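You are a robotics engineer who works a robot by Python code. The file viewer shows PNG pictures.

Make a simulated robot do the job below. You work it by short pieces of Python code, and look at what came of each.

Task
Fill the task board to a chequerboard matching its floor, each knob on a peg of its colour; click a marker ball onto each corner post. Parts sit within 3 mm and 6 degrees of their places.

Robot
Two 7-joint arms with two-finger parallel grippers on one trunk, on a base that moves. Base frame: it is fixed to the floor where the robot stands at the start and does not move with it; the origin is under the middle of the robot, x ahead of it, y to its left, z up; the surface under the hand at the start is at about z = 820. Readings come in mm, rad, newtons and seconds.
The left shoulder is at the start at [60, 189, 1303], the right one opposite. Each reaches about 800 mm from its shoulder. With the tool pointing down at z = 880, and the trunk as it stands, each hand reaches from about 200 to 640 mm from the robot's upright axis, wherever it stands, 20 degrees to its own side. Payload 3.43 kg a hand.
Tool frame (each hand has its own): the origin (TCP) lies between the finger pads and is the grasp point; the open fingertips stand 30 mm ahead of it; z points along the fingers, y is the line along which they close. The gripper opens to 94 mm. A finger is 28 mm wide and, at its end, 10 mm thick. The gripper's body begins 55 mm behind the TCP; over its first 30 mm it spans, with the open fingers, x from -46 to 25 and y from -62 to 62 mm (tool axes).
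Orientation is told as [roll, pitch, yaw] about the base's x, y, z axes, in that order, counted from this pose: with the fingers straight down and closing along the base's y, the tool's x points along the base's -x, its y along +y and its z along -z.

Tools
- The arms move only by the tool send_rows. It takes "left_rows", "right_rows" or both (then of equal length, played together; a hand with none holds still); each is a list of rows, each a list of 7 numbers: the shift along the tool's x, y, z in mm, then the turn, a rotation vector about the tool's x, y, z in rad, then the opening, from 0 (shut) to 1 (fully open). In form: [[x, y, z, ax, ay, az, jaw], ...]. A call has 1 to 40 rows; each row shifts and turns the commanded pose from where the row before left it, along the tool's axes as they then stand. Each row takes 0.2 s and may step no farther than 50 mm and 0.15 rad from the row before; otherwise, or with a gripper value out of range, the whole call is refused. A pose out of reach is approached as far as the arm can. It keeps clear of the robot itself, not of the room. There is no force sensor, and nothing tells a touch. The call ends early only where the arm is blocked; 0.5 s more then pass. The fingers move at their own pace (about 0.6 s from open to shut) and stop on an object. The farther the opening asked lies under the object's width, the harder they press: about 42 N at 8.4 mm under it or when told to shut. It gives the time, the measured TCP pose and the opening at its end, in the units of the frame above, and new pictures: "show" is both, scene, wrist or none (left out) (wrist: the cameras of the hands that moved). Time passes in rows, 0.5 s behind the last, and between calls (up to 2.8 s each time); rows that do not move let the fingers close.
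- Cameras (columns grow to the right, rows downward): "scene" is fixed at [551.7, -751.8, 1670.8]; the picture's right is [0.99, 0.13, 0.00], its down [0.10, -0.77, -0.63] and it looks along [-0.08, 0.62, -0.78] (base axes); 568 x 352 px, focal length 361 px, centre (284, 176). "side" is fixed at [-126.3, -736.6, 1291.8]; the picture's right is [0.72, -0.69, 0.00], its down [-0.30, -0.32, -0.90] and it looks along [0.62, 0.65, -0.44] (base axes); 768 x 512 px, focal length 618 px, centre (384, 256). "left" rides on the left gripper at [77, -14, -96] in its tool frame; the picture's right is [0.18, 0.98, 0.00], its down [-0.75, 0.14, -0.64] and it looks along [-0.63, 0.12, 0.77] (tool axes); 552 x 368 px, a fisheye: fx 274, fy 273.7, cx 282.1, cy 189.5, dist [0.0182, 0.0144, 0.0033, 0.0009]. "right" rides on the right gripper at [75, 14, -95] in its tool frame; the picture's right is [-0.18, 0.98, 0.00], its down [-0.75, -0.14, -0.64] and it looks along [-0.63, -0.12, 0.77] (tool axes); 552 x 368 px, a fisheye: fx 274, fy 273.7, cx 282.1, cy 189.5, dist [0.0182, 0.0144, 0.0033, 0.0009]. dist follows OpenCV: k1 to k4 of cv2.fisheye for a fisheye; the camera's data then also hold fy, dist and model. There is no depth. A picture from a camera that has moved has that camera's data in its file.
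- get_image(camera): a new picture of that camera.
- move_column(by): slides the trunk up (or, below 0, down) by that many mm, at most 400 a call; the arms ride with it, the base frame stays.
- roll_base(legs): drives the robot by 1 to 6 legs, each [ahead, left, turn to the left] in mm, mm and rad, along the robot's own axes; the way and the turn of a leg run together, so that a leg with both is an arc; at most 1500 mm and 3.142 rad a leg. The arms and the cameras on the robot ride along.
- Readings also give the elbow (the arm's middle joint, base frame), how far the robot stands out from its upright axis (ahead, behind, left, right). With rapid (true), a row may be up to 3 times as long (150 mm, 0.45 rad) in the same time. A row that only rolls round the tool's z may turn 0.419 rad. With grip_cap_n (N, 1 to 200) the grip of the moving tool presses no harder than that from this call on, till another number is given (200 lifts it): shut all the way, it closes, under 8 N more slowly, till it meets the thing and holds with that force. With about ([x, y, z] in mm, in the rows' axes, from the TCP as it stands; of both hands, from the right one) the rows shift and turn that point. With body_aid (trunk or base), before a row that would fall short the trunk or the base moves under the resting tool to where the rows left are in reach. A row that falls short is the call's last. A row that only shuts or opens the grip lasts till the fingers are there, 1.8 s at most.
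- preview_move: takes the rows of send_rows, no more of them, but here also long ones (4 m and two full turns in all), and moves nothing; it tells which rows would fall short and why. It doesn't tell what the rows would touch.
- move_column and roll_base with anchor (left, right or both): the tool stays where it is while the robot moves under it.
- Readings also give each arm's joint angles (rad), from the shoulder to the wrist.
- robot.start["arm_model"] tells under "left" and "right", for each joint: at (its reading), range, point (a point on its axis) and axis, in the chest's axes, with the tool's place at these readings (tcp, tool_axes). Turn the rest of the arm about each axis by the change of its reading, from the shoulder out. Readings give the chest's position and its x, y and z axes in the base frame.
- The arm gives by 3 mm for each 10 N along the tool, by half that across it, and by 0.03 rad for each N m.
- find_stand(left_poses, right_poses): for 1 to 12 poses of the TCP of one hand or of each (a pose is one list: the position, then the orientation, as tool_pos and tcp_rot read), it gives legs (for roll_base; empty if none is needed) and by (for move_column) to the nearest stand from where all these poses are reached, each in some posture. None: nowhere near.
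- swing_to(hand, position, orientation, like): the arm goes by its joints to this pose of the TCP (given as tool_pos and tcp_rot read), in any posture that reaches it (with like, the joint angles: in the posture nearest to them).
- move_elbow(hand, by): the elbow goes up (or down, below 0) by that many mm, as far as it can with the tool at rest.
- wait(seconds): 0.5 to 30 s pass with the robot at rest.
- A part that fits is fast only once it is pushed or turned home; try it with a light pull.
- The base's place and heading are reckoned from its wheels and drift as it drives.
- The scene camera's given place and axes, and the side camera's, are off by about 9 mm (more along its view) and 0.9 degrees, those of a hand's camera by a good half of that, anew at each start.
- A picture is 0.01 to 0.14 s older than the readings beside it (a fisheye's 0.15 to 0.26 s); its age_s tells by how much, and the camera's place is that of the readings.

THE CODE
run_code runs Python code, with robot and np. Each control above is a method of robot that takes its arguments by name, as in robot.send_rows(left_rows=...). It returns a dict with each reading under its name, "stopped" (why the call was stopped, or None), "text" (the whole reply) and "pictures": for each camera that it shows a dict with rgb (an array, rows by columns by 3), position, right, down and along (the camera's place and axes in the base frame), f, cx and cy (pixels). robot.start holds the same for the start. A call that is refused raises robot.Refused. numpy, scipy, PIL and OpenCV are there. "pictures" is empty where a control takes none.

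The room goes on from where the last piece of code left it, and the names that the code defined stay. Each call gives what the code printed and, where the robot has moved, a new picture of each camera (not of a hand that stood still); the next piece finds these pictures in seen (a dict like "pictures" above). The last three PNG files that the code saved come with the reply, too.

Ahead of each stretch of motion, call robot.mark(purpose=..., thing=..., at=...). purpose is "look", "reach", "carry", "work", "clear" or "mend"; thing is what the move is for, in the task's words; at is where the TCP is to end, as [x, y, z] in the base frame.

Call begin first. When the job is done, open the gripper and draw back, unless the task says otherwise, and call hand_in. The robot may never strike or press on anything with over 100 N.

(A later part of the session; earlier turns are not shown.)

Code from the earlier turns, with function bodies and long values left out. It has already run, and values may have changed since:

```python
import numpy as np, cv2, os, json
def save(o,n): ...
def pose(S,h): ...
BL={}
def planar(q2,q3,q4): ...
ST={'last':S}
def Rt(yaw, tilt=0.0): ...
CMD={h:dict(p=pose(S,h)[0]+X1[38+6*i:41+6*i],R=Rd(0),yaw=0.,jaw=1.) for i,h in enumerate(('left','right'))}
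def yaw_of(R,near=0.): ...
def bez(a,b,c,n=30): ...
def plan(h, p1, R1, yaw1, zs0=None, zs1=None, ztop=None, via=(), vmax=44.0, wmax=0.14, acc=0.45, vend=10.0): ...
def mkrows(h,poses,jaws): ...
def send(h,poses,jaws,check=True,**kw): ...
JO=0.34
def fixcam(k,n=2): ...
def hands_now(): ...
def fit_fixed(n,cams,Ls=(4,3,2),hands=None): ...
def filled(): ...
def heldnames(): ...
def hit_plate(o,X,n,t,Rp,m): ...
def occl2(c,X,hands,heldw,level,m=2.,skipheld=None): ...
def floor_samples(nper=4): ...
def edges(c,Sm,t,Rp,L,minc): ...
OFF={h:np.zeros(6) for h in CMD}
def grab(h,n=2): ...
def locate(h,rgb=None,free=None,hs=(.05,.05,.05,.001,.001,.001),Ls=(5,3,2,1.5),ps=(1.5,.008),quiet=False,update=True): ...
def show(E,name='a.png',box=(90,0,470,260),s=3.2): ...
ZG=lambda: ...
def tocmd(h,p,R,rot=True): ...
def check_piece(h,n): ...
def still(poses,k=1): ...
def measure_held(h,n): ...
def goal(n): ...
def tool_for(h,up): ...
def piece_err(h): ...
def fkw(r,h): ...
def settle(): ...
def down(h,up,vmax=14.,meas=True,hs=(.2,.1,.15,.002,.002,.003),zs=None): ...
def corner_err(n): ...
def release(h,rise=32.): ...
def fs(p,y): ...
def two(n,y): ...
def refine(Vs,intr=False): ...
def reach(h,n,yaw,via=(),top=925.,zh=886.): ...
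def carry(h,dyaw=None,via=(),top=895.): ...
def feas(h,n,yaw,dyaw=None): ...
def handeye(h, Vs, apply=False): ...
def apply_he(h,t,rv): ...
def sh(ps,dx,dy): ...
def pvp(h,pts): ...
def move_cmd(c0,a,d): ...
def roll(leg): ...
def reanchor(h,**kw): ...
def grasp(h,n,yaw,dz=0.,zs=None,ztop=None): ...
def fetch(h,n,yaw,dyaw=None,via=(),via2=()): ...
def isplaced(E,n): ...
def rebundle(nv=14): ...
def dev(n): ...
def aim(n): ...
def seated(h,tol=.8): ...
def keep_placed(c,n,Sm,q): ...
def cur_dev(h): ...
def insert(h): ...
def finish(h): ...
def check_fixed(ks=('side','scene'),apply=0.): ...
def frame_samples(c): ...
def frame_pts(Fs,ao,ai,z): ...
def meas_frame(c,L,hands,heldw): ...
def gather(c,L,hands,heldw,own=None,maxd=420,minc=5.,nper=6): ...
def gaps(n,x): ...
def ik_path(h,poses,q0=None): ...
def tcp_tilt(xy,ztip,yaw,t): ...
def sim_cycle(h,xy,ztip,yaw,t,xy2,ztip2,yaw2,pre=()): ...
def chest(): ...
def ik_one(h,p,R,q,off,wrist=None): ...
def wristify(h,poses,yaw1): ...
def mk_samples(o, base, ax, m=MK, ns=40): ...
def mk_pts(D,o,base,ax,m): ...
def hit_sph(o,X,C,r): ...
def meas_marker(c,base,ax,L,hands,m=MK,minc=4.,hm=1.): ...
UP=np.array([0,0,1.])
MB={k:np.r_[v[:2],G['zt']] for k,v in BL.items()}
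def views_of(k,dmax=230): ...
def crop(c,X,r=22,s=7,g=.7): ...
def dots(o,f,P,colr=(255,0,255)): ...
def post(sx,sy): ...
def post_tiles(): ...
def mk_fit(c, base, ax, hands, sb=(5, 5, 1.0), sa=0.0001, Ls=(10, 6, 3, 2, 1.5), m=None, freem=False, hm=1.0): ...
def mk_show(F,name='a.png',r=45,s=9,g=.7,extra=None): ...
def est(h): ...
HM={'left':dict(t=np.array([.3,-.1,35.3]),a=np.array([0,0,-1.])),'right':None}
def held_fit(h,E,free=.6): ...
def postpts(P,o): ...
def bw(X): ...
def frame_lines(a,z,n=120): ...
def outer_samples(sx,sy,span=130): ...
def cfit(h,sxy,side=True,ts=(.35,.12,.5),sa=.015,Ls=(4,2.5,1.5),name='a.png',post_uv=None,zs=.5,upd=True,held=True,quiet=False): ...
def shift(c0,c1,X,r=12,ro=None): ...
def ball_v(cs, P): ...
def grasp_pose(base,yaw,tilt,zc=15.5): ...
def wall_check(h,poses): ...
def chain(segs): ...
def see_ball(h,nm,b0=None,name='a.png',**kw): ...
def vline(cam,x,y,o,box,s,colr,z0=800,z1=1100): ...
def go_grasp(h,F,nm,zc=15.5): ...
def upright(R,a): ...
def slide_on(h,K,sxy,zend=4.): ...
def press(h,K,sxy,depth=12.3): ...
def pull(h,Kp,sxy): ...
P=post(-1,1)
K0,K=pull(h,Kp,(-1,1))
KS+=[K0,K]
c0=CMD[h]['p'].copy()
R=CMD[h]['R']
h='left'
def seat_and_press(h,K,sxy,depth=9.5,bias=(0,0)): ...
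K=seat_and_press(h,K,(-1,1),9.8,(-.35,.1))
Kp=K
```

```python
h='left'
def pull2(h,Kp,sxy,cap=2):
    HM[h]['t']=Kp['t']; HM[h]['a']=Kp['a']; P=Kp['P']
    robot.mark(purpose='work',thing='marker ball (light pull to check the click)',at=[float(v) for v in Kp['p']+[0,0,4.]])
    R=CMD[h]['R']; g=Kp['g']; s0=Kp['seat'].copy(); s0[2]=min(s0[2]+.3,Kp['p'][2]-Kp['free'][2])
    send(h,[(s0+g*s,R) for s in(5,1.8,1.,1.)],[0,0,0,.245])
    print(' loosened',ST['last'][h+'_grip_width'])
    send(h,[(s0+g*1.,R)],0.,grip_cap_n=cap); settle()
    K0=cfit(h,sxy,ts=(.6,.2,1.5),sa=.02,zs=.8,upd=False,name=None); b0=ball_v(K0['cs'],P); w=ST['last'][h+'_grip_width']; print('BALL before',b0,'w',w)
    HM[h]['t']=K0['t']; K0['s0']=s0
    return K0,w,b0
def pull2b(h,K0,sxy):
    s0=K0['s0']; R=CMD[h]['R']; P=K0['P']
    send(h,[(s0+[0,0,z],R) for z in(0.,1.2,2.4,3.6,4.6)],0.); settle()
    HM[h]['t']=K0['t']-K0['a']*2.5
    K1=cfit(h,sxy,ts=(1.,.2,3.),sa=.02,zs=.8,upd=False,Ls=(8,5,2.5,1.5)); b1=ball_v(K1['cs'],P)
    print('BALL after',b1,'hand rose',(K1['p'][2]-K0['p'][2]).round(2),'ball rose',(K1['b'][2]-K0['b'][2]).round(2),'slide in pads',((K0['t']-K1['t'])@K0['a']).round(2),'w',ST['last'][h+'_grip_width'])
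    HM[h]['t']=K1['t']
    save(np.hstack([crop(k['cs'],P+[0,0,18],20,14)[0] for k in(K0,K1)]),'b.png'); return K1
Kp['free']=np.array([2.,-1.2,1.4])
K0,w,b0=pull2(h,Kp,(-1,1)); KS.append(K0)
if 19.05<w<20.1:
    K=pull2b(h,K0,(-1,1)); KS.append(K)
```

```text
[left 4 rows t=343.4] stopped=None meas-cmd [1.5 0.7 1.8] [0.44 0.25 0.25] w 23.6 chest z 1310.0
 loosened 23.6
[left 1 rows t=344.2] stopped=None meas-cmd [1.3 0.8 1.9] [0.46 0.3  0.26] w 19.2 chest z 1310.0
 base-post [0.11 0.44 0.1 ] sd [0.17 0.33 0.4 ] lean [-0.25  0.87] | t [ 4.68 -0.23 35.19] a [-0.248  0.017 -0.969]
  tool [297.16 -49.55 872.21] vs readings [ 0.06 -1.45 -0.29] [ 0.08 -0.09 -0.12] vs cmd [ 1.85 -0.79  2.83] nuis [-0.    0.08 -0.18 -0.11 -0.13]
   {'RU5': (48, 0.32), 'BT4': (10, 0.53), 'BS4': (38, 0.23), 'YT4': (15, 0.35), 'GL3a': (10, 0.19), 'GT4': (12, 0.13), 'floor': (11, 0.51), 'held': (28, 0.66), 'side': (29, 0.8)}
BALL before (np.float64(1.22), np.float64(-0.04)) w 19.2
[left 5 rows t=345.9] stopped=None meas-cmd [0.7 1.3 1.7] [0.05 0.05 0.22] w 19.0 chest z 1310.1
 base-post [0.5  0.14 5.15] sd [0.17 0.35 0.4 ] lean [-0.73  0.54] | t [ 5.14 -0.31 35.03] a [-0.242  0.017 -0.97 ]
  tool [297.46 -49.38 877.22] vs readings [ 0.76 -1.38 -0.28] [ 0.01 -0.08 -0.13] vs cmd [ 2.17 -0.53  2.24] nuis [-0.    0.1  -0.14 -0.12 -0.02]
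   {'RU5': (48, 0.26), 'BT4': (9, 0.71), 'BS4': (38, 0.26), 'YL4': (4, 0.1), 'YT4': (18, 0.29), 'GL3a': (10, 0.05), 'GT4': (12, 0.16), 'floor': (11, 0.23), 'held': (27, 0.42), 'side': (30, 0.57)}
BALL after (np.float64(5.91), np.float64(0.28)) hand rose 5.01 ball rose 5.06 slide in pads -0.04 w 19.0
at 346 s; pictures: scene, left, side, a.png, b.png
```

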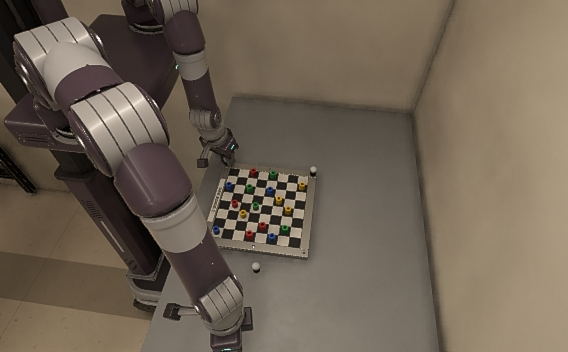

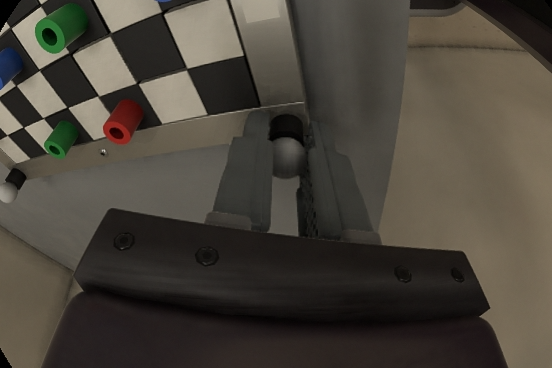

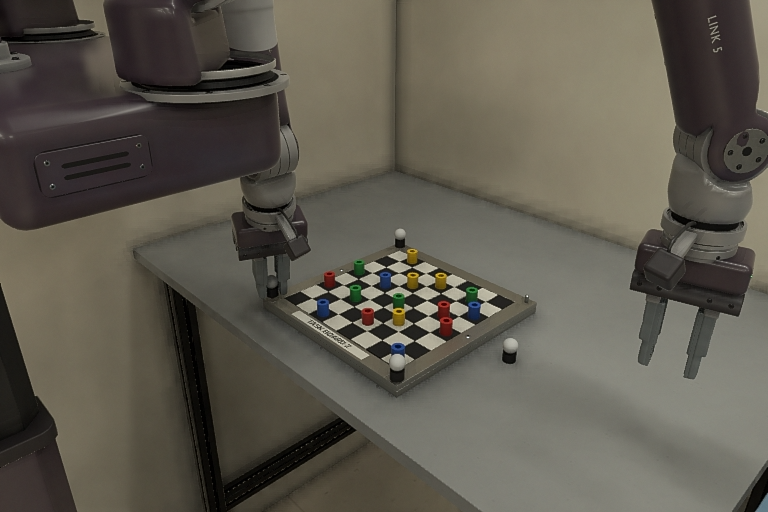

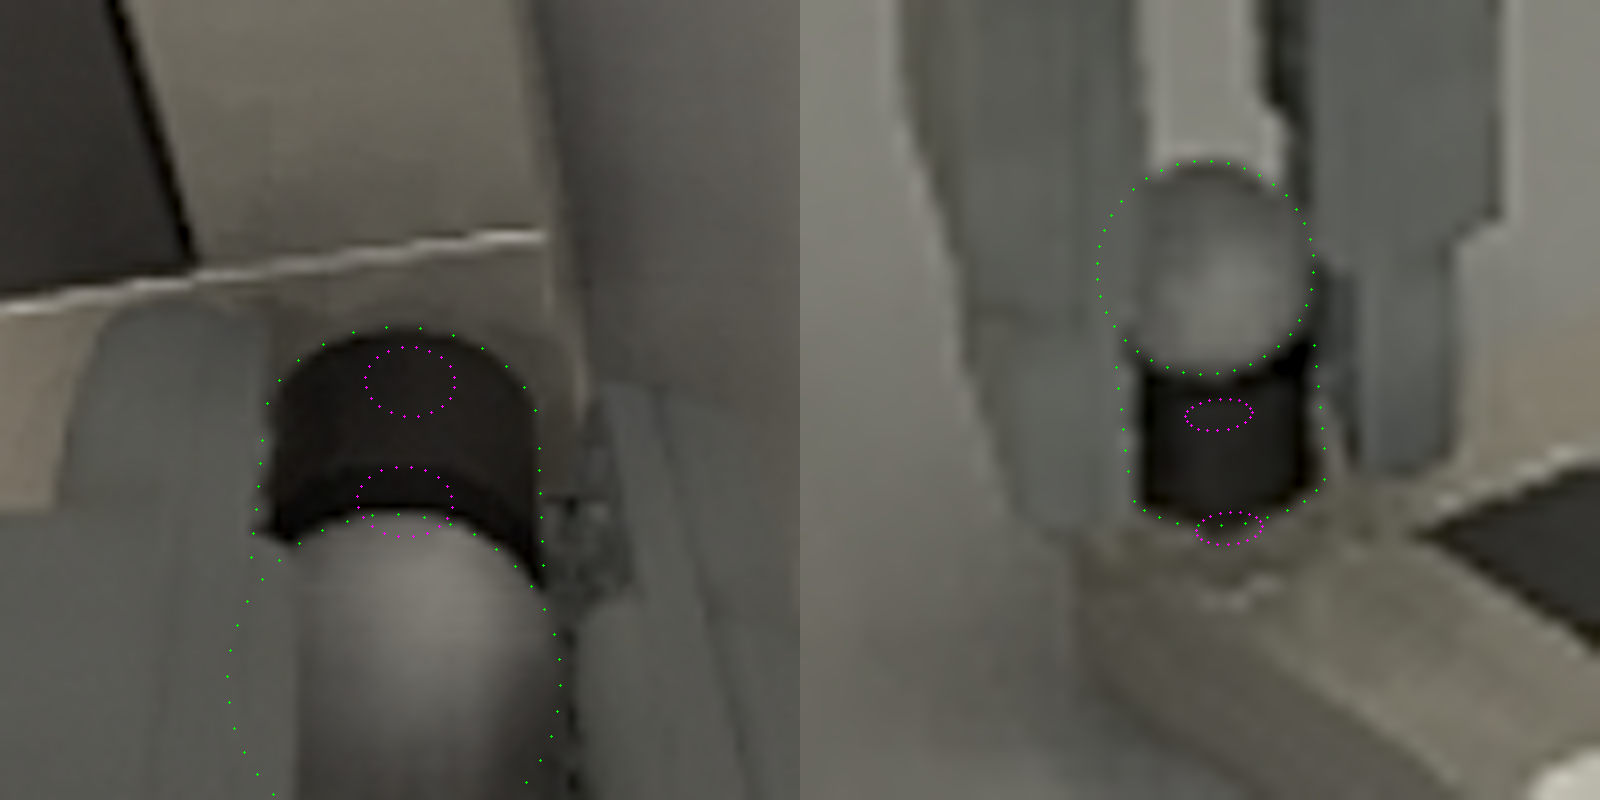

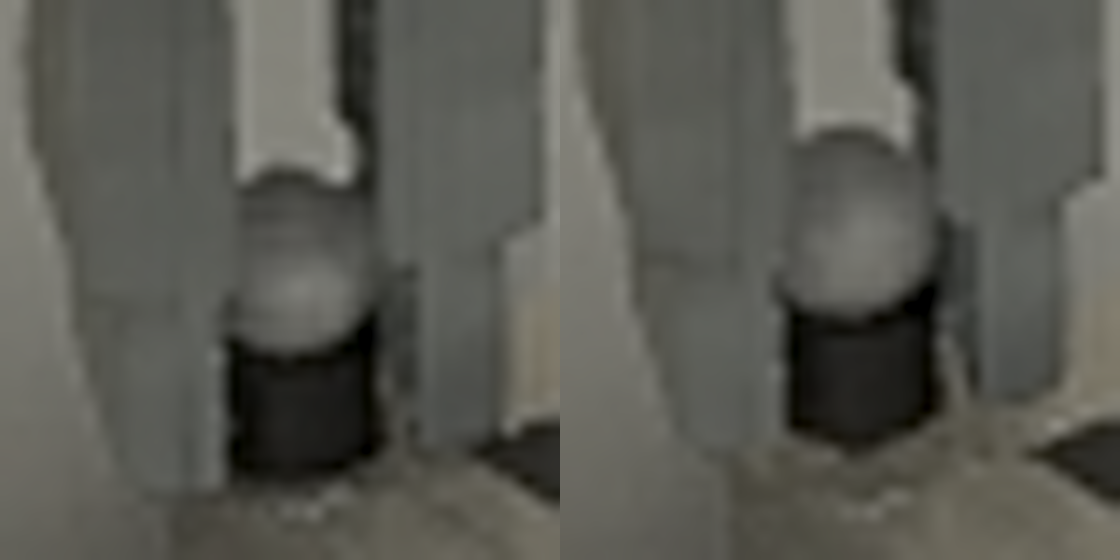

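```python
h='left'
robot.mark(purpose='work',thing='marker ball (lift clear to press it home again)',at=[float(v) for v in K['p']+[0,0,16.]])
c0=CMD[h]['p'].copy(); R=CMD[h]['R']
send(h,[(c0,R)],.245,grip_cap_n=200)
send(h,[(c0,R)],19.5/94); settle()
print('w',ST['last'][h+'_grip_width'])
cs=fixcam('side',4); print('BALL',ball_v(cs,P))
HM[h]['t']=K['t']-K['a']*4.7
K0=cfit(h,(-1,1),ts=(1.,.2,2.),sa=.02,zs=.8,upd=False,Ls=(8,5,2.5,1.5)); KS.append(K0); HM[h]['t']=K0['t']
```

```text
[left 1 rows t=347.0] stopped=None meas-cmd [0.9 1.5 1.4] [0.19 0.11 0.19] w 23.3 chest z 1310.0
[left 1 rows t=347.4] stopped=None meas-cmd [0.8 1.4 1.9] [0.21 0.16 0.21] w 19.8 chest z 1310.0
w 19.8
BALL (np.float64(2.61), np.float64(-0.17))
 base-post [0.11 0.04 2.2 ] sd [0.17 0.34 0.4 ] lean [-0.4   0.84] | t [ 5.65 -0.29 37.8 ] a [-0.25   0.017 -0.968]
  tool [297.13 -49.72 877.08] vs readings [ 0.43 -1.92 -0.52] [-0.02 -0.06 -0.13] vs cmd [ 1.84 -0.87  2.1 ] nuis [-0.    0.12 -0.12 -0.12  0.07]
   {'RU5': (48, 0.38), 'BT4': (9, 0.57), 'BS4': (38, 0.22), 'YL4': (4, 0.08), 'YT4': (18, 0.32), 'GL3a': (10, 0.05), 'GT4': (12, 0.17), 'floor': (10, 0.53), 'held': (29, 0.51), 'side': (33, 0.6)}
at 348 s; pictures: scene, side, a.png
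```

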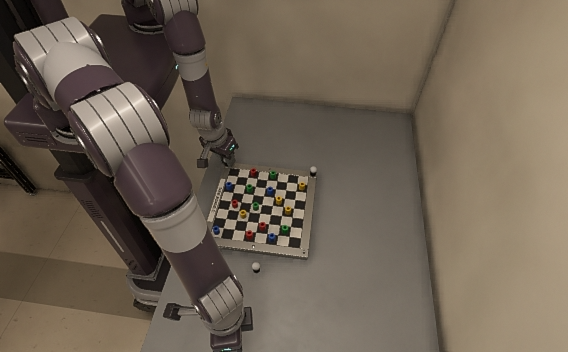

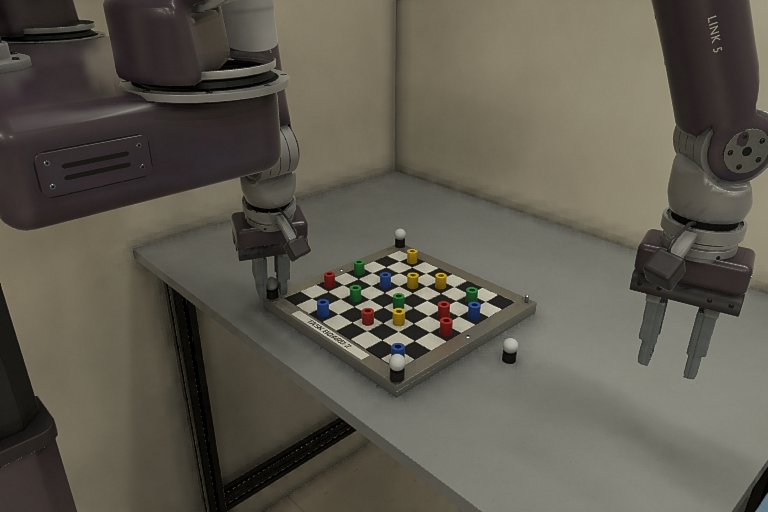

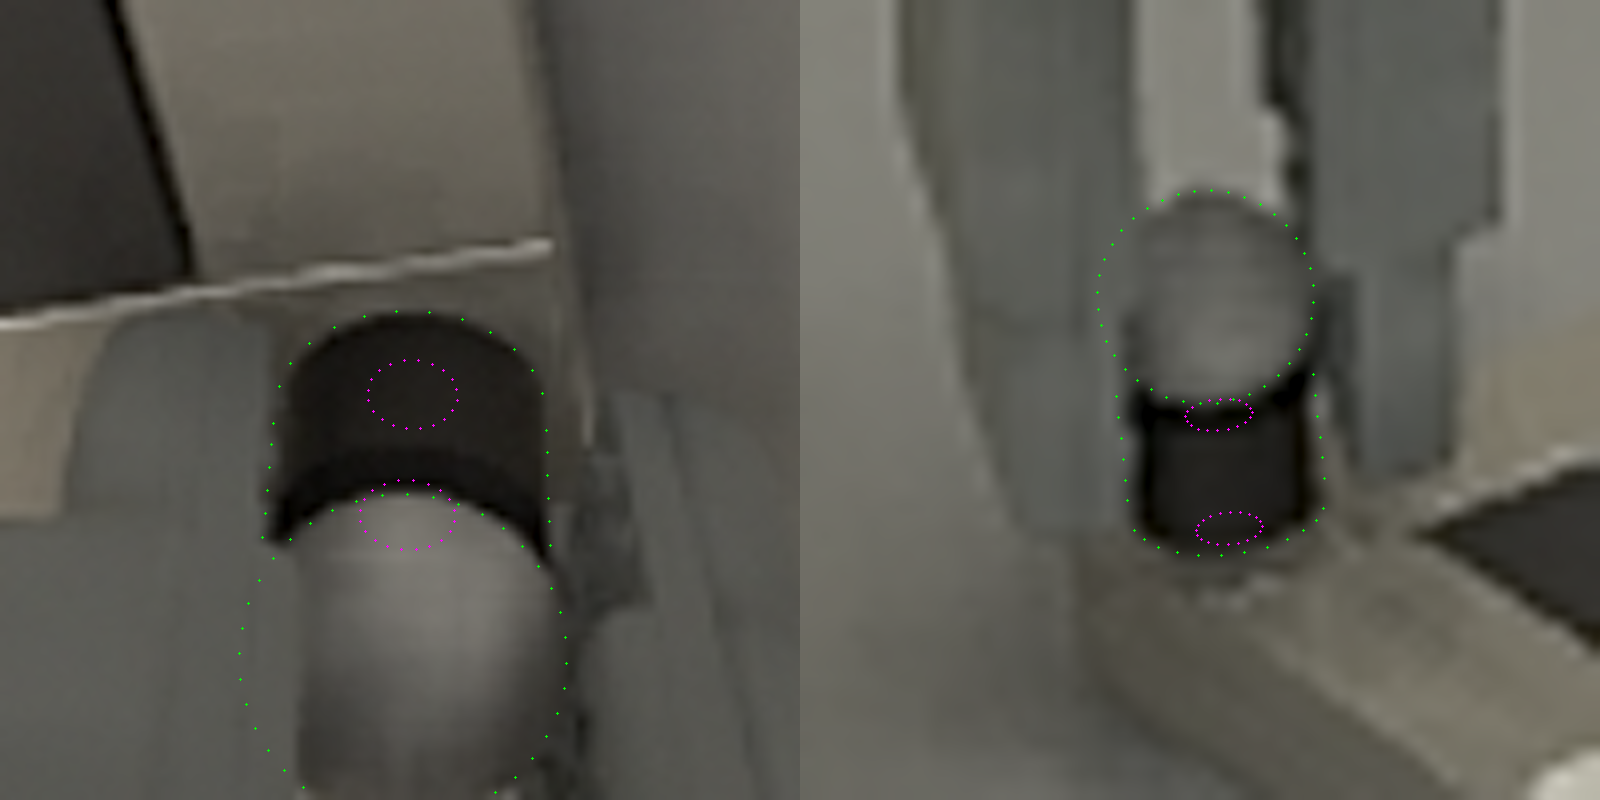

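```python
h='left'
c0=CMD[h]['p'].copy(); R=CMD[h]['R']
send(h,[(c0+[0,0,z],R) for z in(1.5,3.2,4.5)],19.5/94); settle()
K=cfit(h,(-1,1),ts=(1.,.2,3.),sa=.02,zs=.8,upd=False,Ls=(8,5,2.5,1.5)); KS.append(K)
print('BALL',ball_v(K['cs'],P),'hand rose',(K['p'][2]-K0['p'][2]).round(2),'ball rose',(K['b'][2]-K0['b'][2]).round(2),'w',ST['last'][h+'_grip_width'])
```

```text
[left 3 rows t=348.8] stopped=None meas-cmd [2.3 1.  1.3] [0.21 0.16 0.21] w 19.8 chest z 1310.0
 base-post [ 0.46 -0.41  6.67] sd [0.17 0.34 0.4 ] lean [0.48 0.1 ] | t [ 5.76  0.16 37.66] a [-0.243 -0.002 -0.97 ]
  tool [297.95 -50.19 881.43] vs readings [-0.35 -1.89 -0.17] [-0.05 -0.05 -0.14] vs cmd [ 2.66 -1.35  1.95] nuis [-0.    0.05 -0.25 -0.07  0.03]
   {'RU5': (48, 0.28), 'BT4': (9, 0.62), 'BS4': (38, 0.25), 'YL4': (6, 0.16), 'YT4': (22, 0.28), 'GL3a': (11, 0.15), 'GT4': (12, 0.17), 'floor': (12, 0.66), 'held': (29, 0.48), 'side': (28, 0.5)}
BALL (np.float64(6.96), np.float64(0.44)) hand rose 4.35 ball rose 4.46 w 19.8
at 349 s; pictures: scene, left, side, a.png
```

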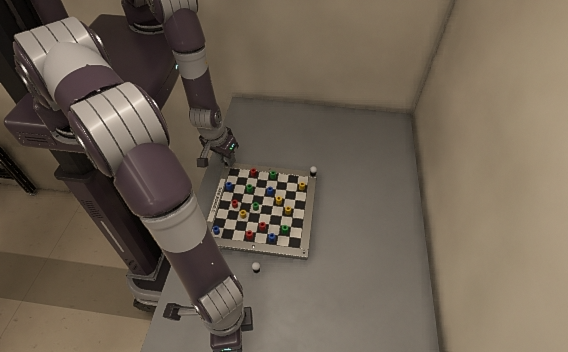

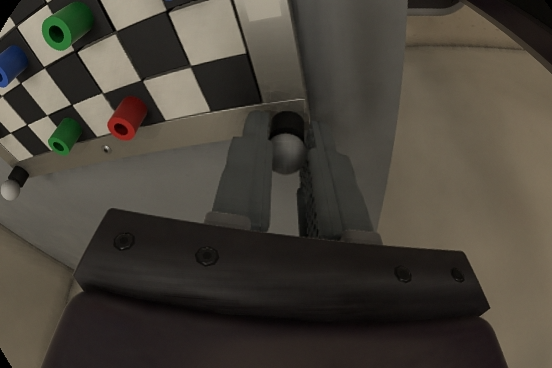

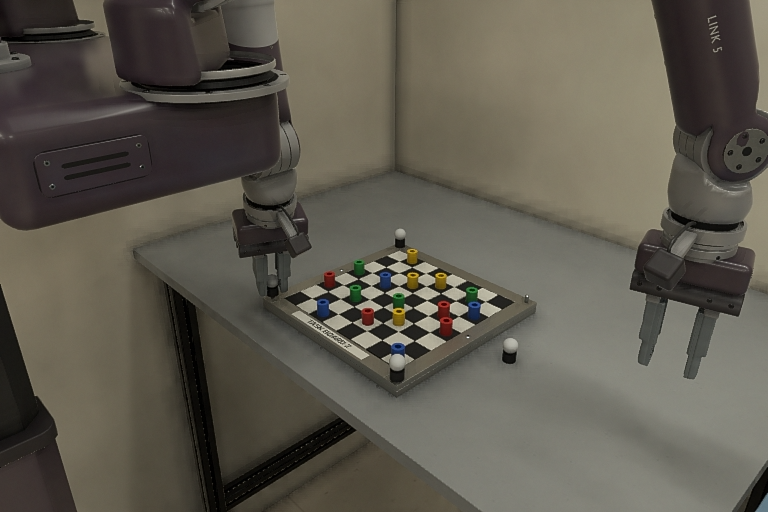

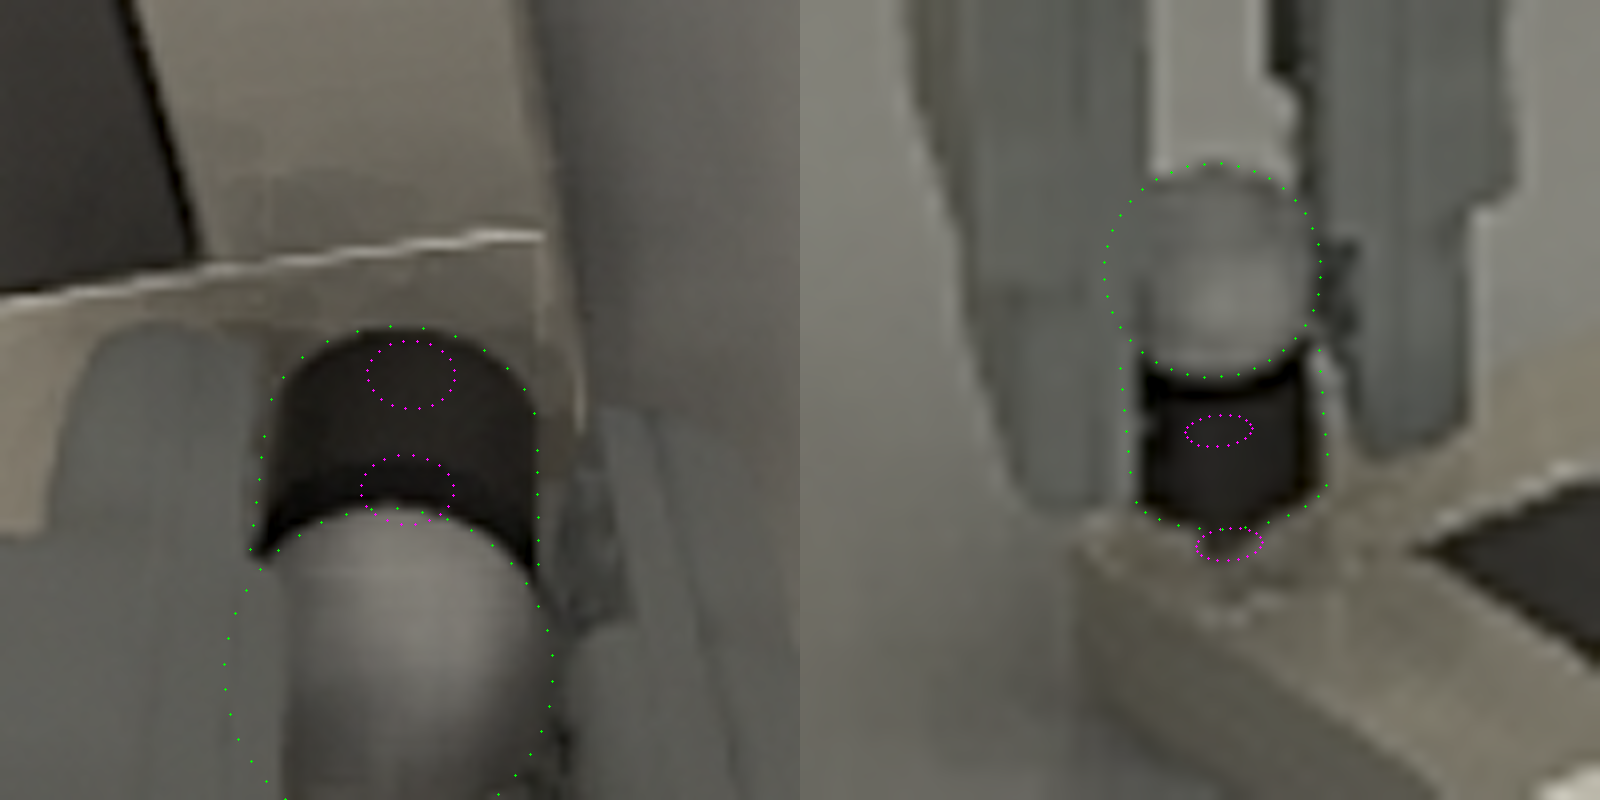

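```python
h='left'
HM[h]['t']=np.array([5.76,-.15,37.7]); HM[h]['a']=np.array([-.243,.006,-.97])
c0=CMD[h]['p'].copy(); R=CMD[h]['R']
send(h,[(c0+[0,0,z],R) for z in(.5,3.5,8,10.5)],0.,grip_cap_n=200); settle()
K=cfit(h,(-1,1),ts=(.3,.12,.45),sa=.012,name='c.png'); KS.append(K)
d=K['b']-K['P']
if d[2]>14.5 and np.hypot(*d[:2])<2.5:
    fr=K['p']-K['cmd']; bias=.5*(fr[:2]-[2.1,-1.1])
    K=seat_and_press(h,K,(-1,1),10.3,bias); KS.append(K); Kp=K
```

```text
[left 4 rows t=350.8] stopped=None meas-cmd [1.3 0.1 2.2] [0.46 0.3  0.32] w 17.4 chest z 1310.0
 base-post [-0.45 -1.08 18.41] sd [0.15 0.23 0.3 ] lean [ 0.35 -0.27] | t [ 5.81  0.05 37.44] a [-0.239  0.002 -0.971]
  tool [297.11 -50.86 892.97] vs readings [-0.29 -1.66 -0.03] [-0.09 -0.   -0.19] vs cmd [ 1.82 -2.01  2.99] nuis [ 0.    0.02 -0.13 -0.05  0.02]
   {'RU5': (48, 0.37), 'BT4': (8, 0.69), 'BS4': (38, 0.24), 'YL4': (7, 0.13), 'YT4': (28, 0.26), 'GL3a': (14, 0.12), 'GT4': (13, 0.22), 'floor': (14, 0.55), 'held': (19, 0.42), 'side': (29, 0.59)}
[left 10 rows t=353.6] stopped=None meas-cmd [ 0.2 -1.9 11.3] [0.45 0.12 0.28] w 18.0 chest z 1310.5
 base-post [-0.08  0.24  0.4 ] sd [0.18 0.31 0.4 ] lean [0.37 0.11] | t [ 5.1   0.11 35.95] a [-0.248  0.001 -0.969]
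  tool [297.25 -49.92 873.33] vs readings [ 0.45 -0.12 -0.47] [ 0.02 -0.07 -0.14] vs cmd [ 1.36 -2.51 11.56] nuis [-0.    0.07 -0.24  0.   -0.22]
   {'RU5': (48, 0.29), 'BT4': (10, 0.52), 'BS4': (38, 0.25), 'YT4': (16, 0.32), 'GL3a': (10, 0.13), 'GT4': (12, 0.18), 'floor': (11, 0.34), 'held': (19, 0.22), 'side': (28, 0.74)}
BALL (np.float64(1.24), np.float64(-0.02)) give [-0.46 -0.5   8.57]
at 354 s; pictures: scene, left, side, c.png, a.png
```

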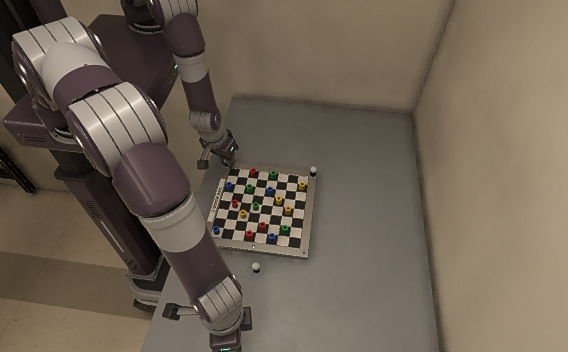

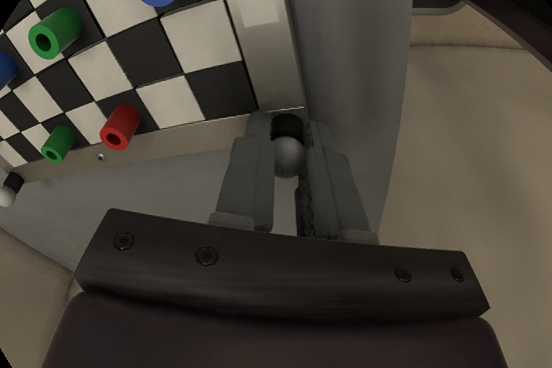

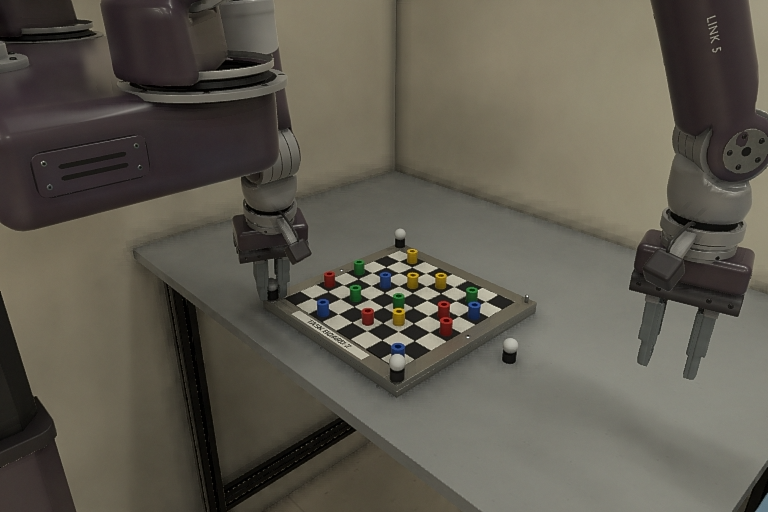

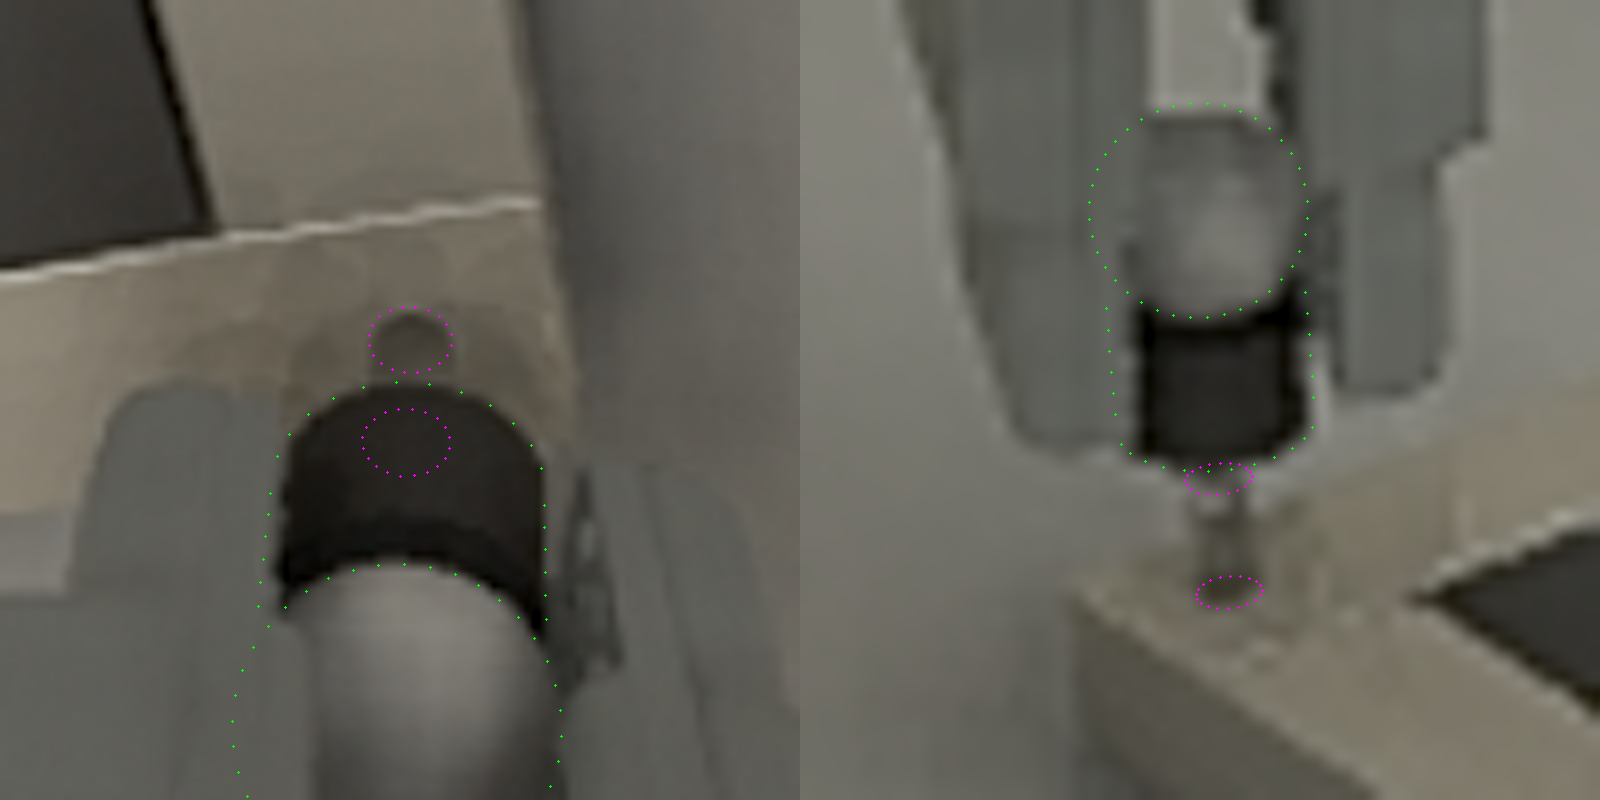

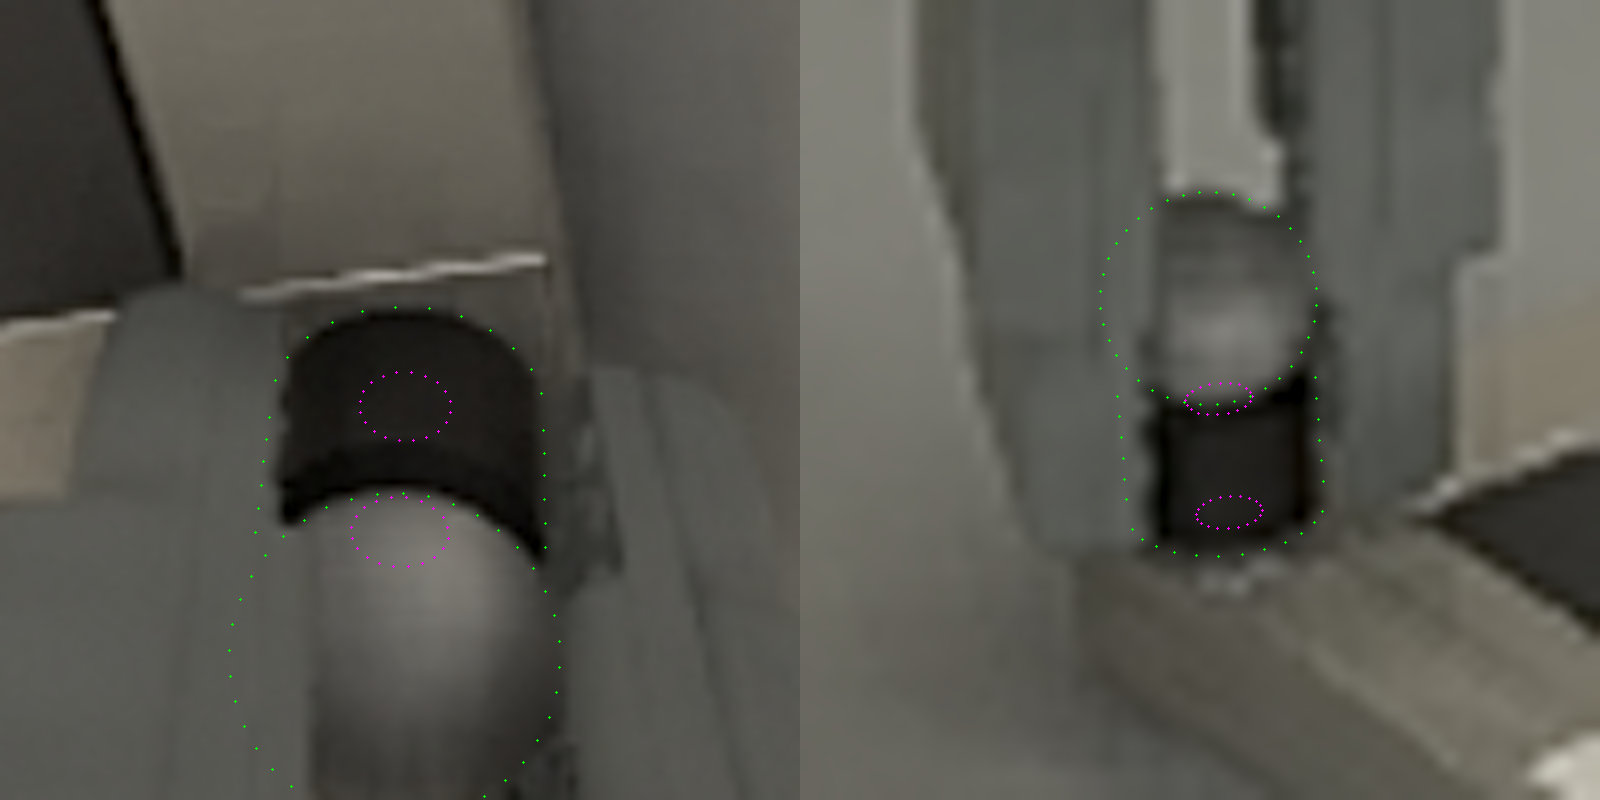

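```python
h='left'
def pull3(h,Kp,sxy,free_z,wl=19.5):
    HM[h]['t']=Kp['t']; HM[h]['a']=Kp['a']; P=Kp['P']
    robot.mark(purpose='work',thing='marker ball (light pull to check the click)',at=[float(v) for v in Kp['p']+[0,0,4.]])
    R=CMD[h]['R']; g=Kp['g']; s0=Kp['seat'].copy(); s0[2]=Kp['p'][2]-free_z
    send(h,[(s0+g*s,R) for s in(5,1.8,1.,1.)],[0,0,0,.245])
    send(h,[(s0+g*1.,R)],wl/94); settle()
    K0=cfit(h,sxy,ts=(.6,.2,1.5),sa=.02,zs=.8,upd=False,name=None); b0=ball_v(K0['cs'],P); print('BALL before',b0,'w',ST['last'][h+'_grip_width'])
    send(h,[(s0+[0,0,z],R) for z in(.2,1.8,3.3,4.3)],wl/94); settle()
    HM[h]['t']=K0['t']-K0['a']*3.5
    K1=cfit(h,sxy,ts=(1.,.2,3.),sa=.02,zs=.8,upd=False,Ls=(8,5,2.5,1.5)); b1=ball_v(K1['cs'],P)
    print('BALL after',b1,'hand rose',(K1['p'][2]-K0['p'][2]).round(2),'ball rose',(K1['b'][2]-K0['b'][2]).round(2),'slide in pads',((K0['t']-K1['t'])@K0['a']).round(2),'w',ST['last'][h+'_grip_width'])
    HM[h]['t']=K1['t']
    save(np.hstack([crop(k['cs'],P+[0,0,18],20,14)[0] for k in(K0,K1)]),'b.png'); return K0,K1
K0,K=pull3(h,Kp,(-1,1),2.2); KS+=[K0,K]
```

```text
[left 4 rows t=355.2] stopped=None meas-cmd [1.8 1.9 1.9] [0.27 0.44 0.28] w 22.4 chest z 1310.7
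[left 1 rows t=355.6] stopped=None meas-cmd [ 0.3 -0.6  3.4] [-0.1   0.29  0.21] w 19.9 chest z 1312.1
 base-post [-0.01  0.65  0.02] sd [0.17 0.32 0.39] lean [0.18 0.52] | t [ 5.64  0.02 35.85] a [-0.243  0.007 -0.97 ]
  tool [297.6  -48.64 873.01] vs readings [ 1.    0.56 -1.19] [ 0.06  0.02 -0.08] vs cmd [ 1.97 -0.5   2.88] nuis [ 0.    0.03 -0.09 -0.13 -0.13]
   {'RU5': (48, 0.34), 'BT4': (10, 0.76), 'BS4': (38, 0.16), 'YT4': (15, 0.35), 'GL3a': (10, 0.09), 'GT4': (12, 0.2), 'floor': (10, 0.4), 'held': (29, 0.23), 'side': (31, 0.91)}
BALL before (np.float64(1.22), np.float64(0.04)) w 19.9
[left 4 rows t=357.2] stopped=None meas-cmd [1.5 0.7 1.8] [-0.18  0.26  0.31] w 20.0 chest z 1312.0
 base-post [0.09 0.43 0.27] sd [0.17 0.34 0.42] lean [0.08 0.63] | t [ 6.47 -0.17 40.55] a [-0.246  0.009 -0.969]
  tool [297.39 -49.12 878.02] vs readings [-0.41 -1.02 -0.08] [-0.03 -0.11 -0.01] vs cmd [ 1.79 -0.9   2.6 ] nuis [ 0.    0.16 -0.09 -0.15 -0.04]
   {'RU5': (48, 0.27), 'BT4': (9, 0.63), 'BS4': (38, 0.22), 'YL4': (4, 0.1), 'YT4': (18, 0.28), 'GL3a': (10, 0.12), 'GT4': (12, 0.14), 'floor': (10, 0.49), 'held': (29, 0.56), 'side': (34, 1.36)}
BALL after (np.float64(1.26), np.float64(-0.12)) hand rose 5.02 ball rose 0.26 slide in pads 4.76 w 19.9
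at 358 s; pictures: scene, left, side, a.png, b.png
```

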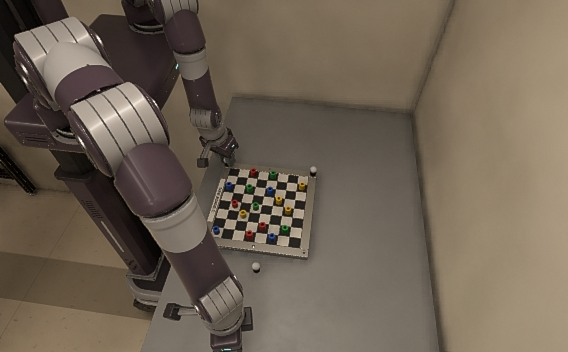

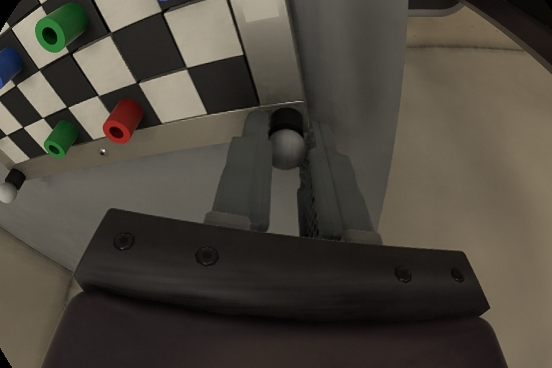

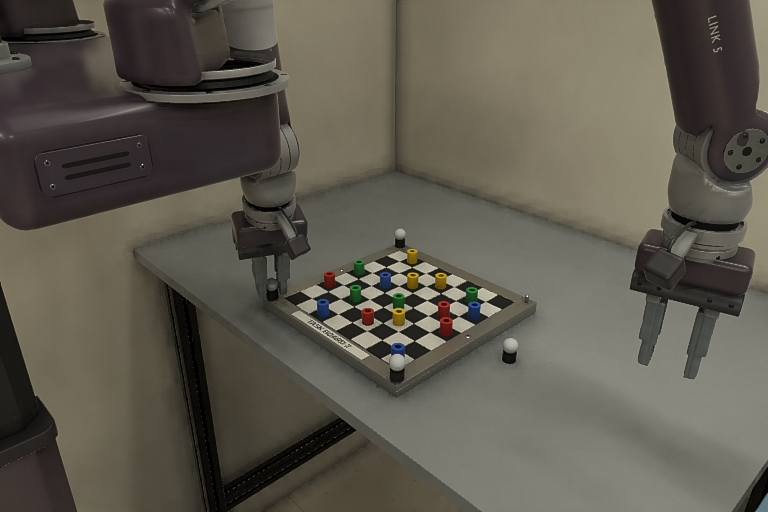

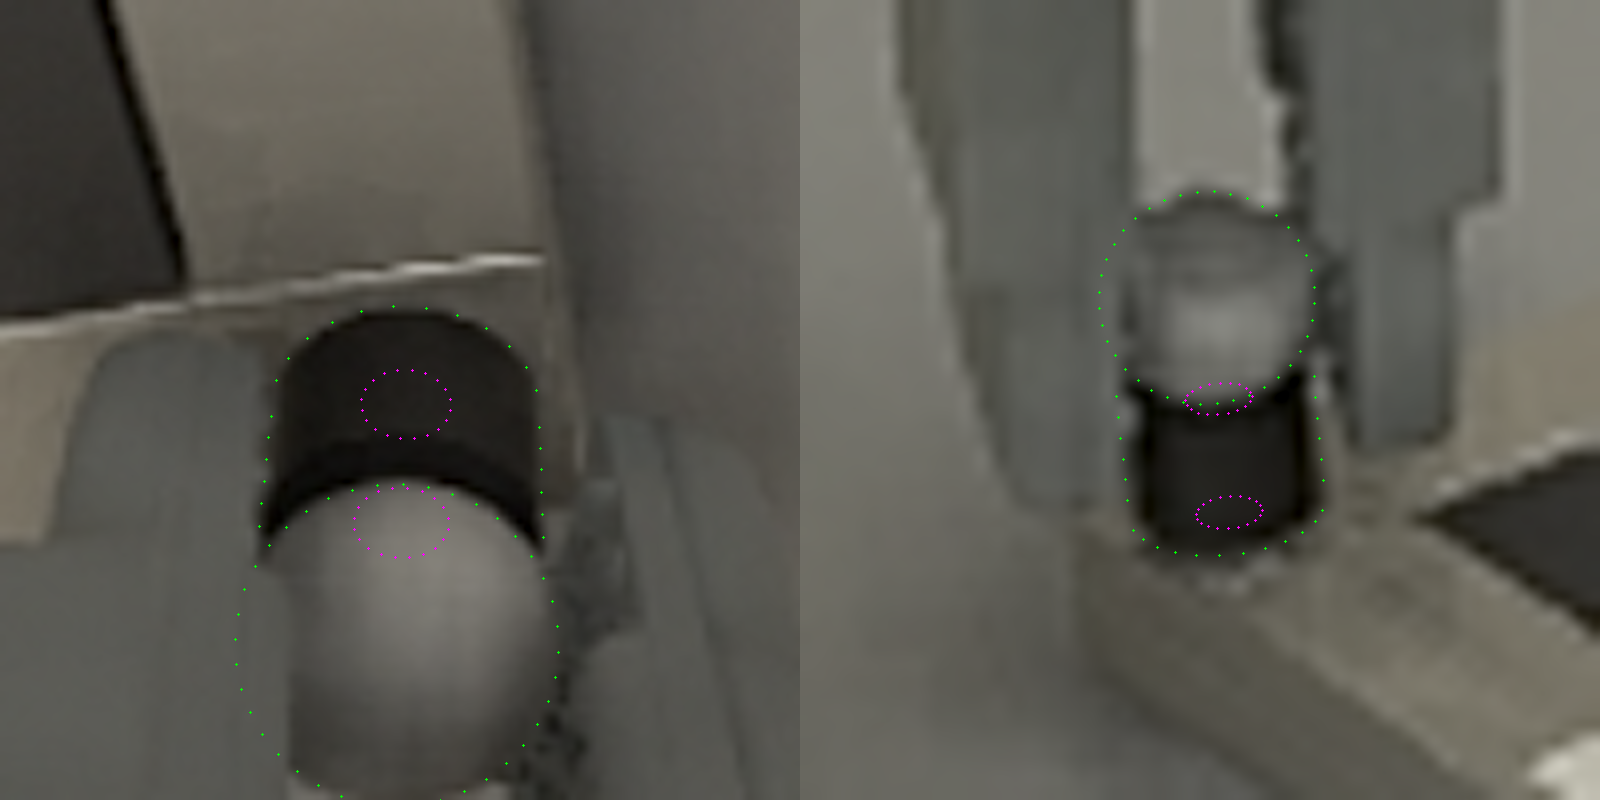

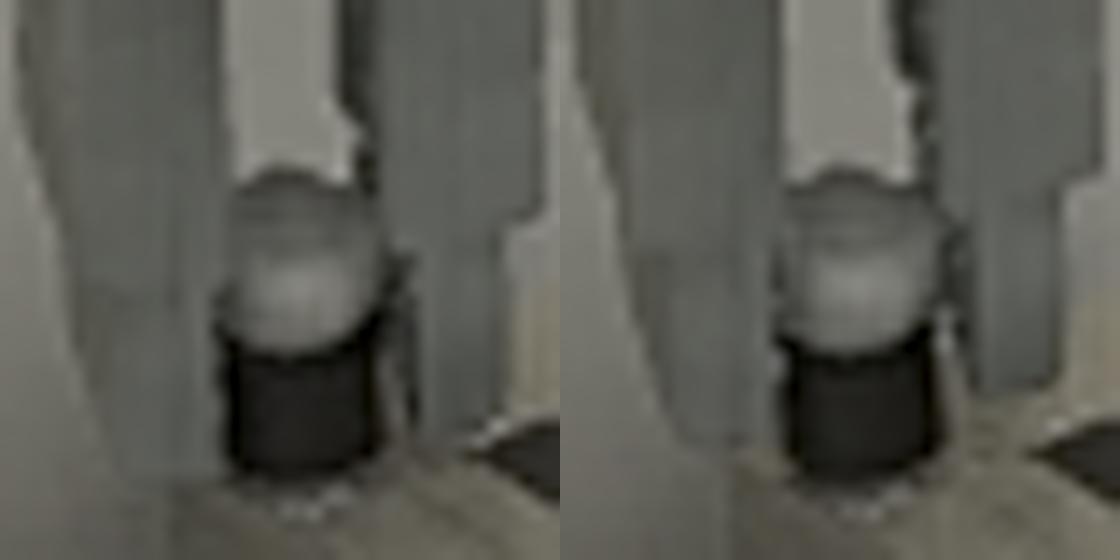

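```python
h='left'
BL['b1']=P+[0,0,22.5]
robot.mark(purpose='clear',thing='marker ball on the corner post',at=[340.,70.,975.])
R=CMD[h]['R']; p=np.array([338.,70.,973.])
ps=plan(h,p,R,CMD[h]['yaw'],zs0=918,ztop=960)
print(robot.preview_move(left_rows=mkrows(h,ps,JO))['text'])
send(h,[(CMD[h]['p'],R)],JO); assert ST['last'][h+'_grip_width']>28
HM[h]=None
send(h,ps,JO); settle()
cs=fixcam('side',4); print('balls',[ball_v(cs,post(*s)) for s in((-1,-1),(1,1),(-1,1))])
print(ST['last']['text'])
h='right'
print(CMD[h]['p'],pose(ST['last'],h)[0])
for yw in(32,): print(pvp(h,[((446.5,-365,900),25),((446.5,-365,855),25),((446.5,-365,915),25),((560.4,-310.5,900),yw),((560.4,-310.5,860),yw)]))
```

```text
every row is in reach
[left 1 rows t=358.3] stopped=None meas-cmd [1.  0.4 2.1] [0.15 0.31 0.12] w 31.8 chest z 1312.1
[left 7 rows t=360.1] stopped=None meas-cmd [ 3.7 -0.9  2.2] [0.15 0.31 0.18] w 31.8 chest z 1311.8
balls [(np.float64(0.79), np.float64(-0.03)), (np.float64(1.5), np.float64(-0.35)), (np.float64(1.21), np.float64(-0.25))]
time_s: 360.6
left_tool_pos: [341.7, 69.0, 975.2]
left_tcp_rot: [0.01, -0.242, 1.186]
left_grip_width: 31.8
left_joint angles: [-0.365, -0.058, 1.62, 1.424, -1.009, 0.288, 2.538]
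left_elbow: [251.3, 51.5, 1437.6]
right_tool_pos: [437.1, -558.9, 947.9]
right_tcp_rot: [0.004, 0.003, 0.258]
right_grip_width: 32.2
right_joint angles: [0.723, 0.983, 0.431, 1.325, 0.003, 0.405, -0.981]
right_elbow: [334.0, -467.8, 1386.5]
trunk travel left (down, up): [-883.0, 107.0]
robot x, y, heading: [51.2, -88.9, 0.008]
stands out: [440.0, 260.0, 272.0, 530.0]
chest position: [52.4, -86.9, 1311.8]
chest axes: [[1.0, 0.0034, -0.0013], [-0.0034, 1.0, 0.0012], [0.0013, -0.0011, 1.0]]
[ 439.439 -558.053  949.856] [ 437.1 -558.9  947.9]
(6, 'every row is in reach')
at 361 s; pictures: scene, left, side
```

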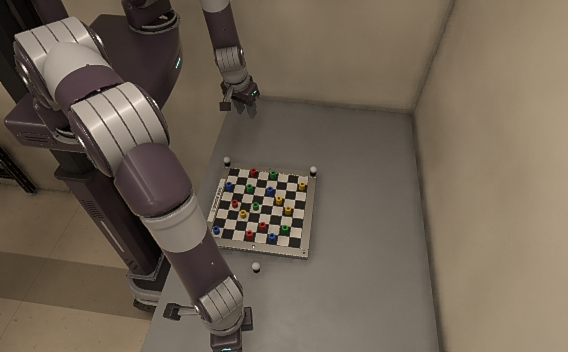

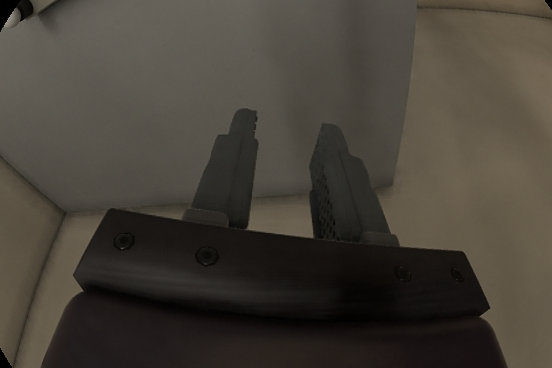

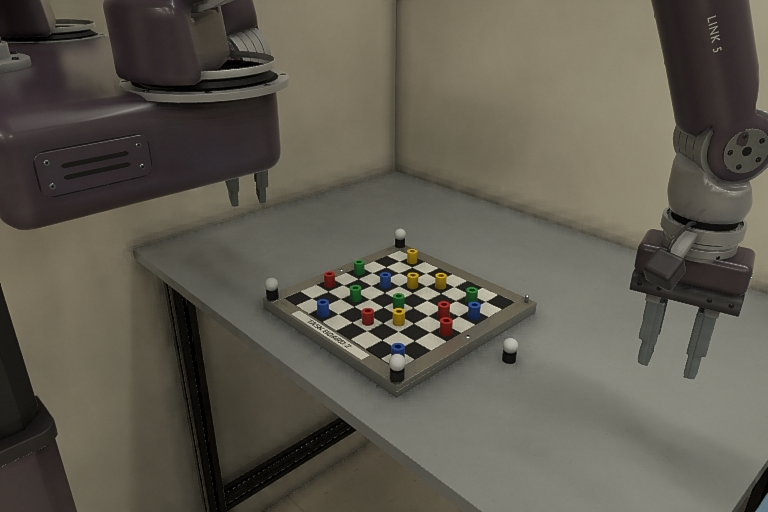

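```python
h='right'
p3,R3=grasp_pose(MB['b4'],30,0,15.)
robot.mark(purpose='reach',thing='marker ball',at=[float(v) for v in p3])
OFF[h]=np.array([-.5,-1.,0.,0.002,0.003,-.002])
p,R=tocmd(h,p3+[0,0,42],R3)
ps=plan(h,p,R,30,zs1=p[2]+6,ztop=925)
print(np.array([q[0] for q in ps]).round(0))
send(h,ps,JO,grip_cap_n=200); settle()
F=see_ball(h,'b4')
E=locate(h,ps=(3,.006),Ls=(8,5,3,2,1.5)); print(E['p'],F['p'])
```

```text
[[ 440. -546.  948.]
 [ 441. -517.  944.]
 [ 443. -478.  938.]
 [ 444. -438.  931.]
 [ 446. -402.  924.]
 [ 447. -377.  915.]
 [ 447. -364.  905.]
 [ 447. -364.  899.]]
[right 8 rows t=362.6] stopped=None meas-cmd [-1.4  0.5  0.4] [ 0.38  0.52 -0.67] w 32.2 chest z 1311.9
 ball [ 447.46 -366.    818.08] sd [0.32 0.08 0.75] [25, 6, 12] 0.25 tool [-0.37 -3.08 82.57] sphere [-0.33 -2.95 60.61]
 vis-cmd [-1.66  1.09  2.04] [ 0.34  0.4  -0.58] sd [0.18 0.11 0.24] [0.05 0.07 0.04]
   {'RT5': (40, 0.05), 'RL3': (23, 0.04), 'RU5': (5, 0.06), 'RI3': (11, 0.05), 'BL4': (19, 0.07), 'BT4': (12, 0.1), 'BV5': (16, 0.06), 'BS4': (23, 0.08), 'YO4': (43, 0.06), 'YL4': (21, 0.11), 'YT4': (5, 0.16), 'GL3a': (42, 0.11), 'GT4': (17, 0.08), 'GS4': (37, 0.14), 'floor': (12, 0.19)}
[ 445.348 -363.19   900.808] [ 445.991 -363.871  900.673]
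at 363 s; pictures: scene, right, side, a.png
```

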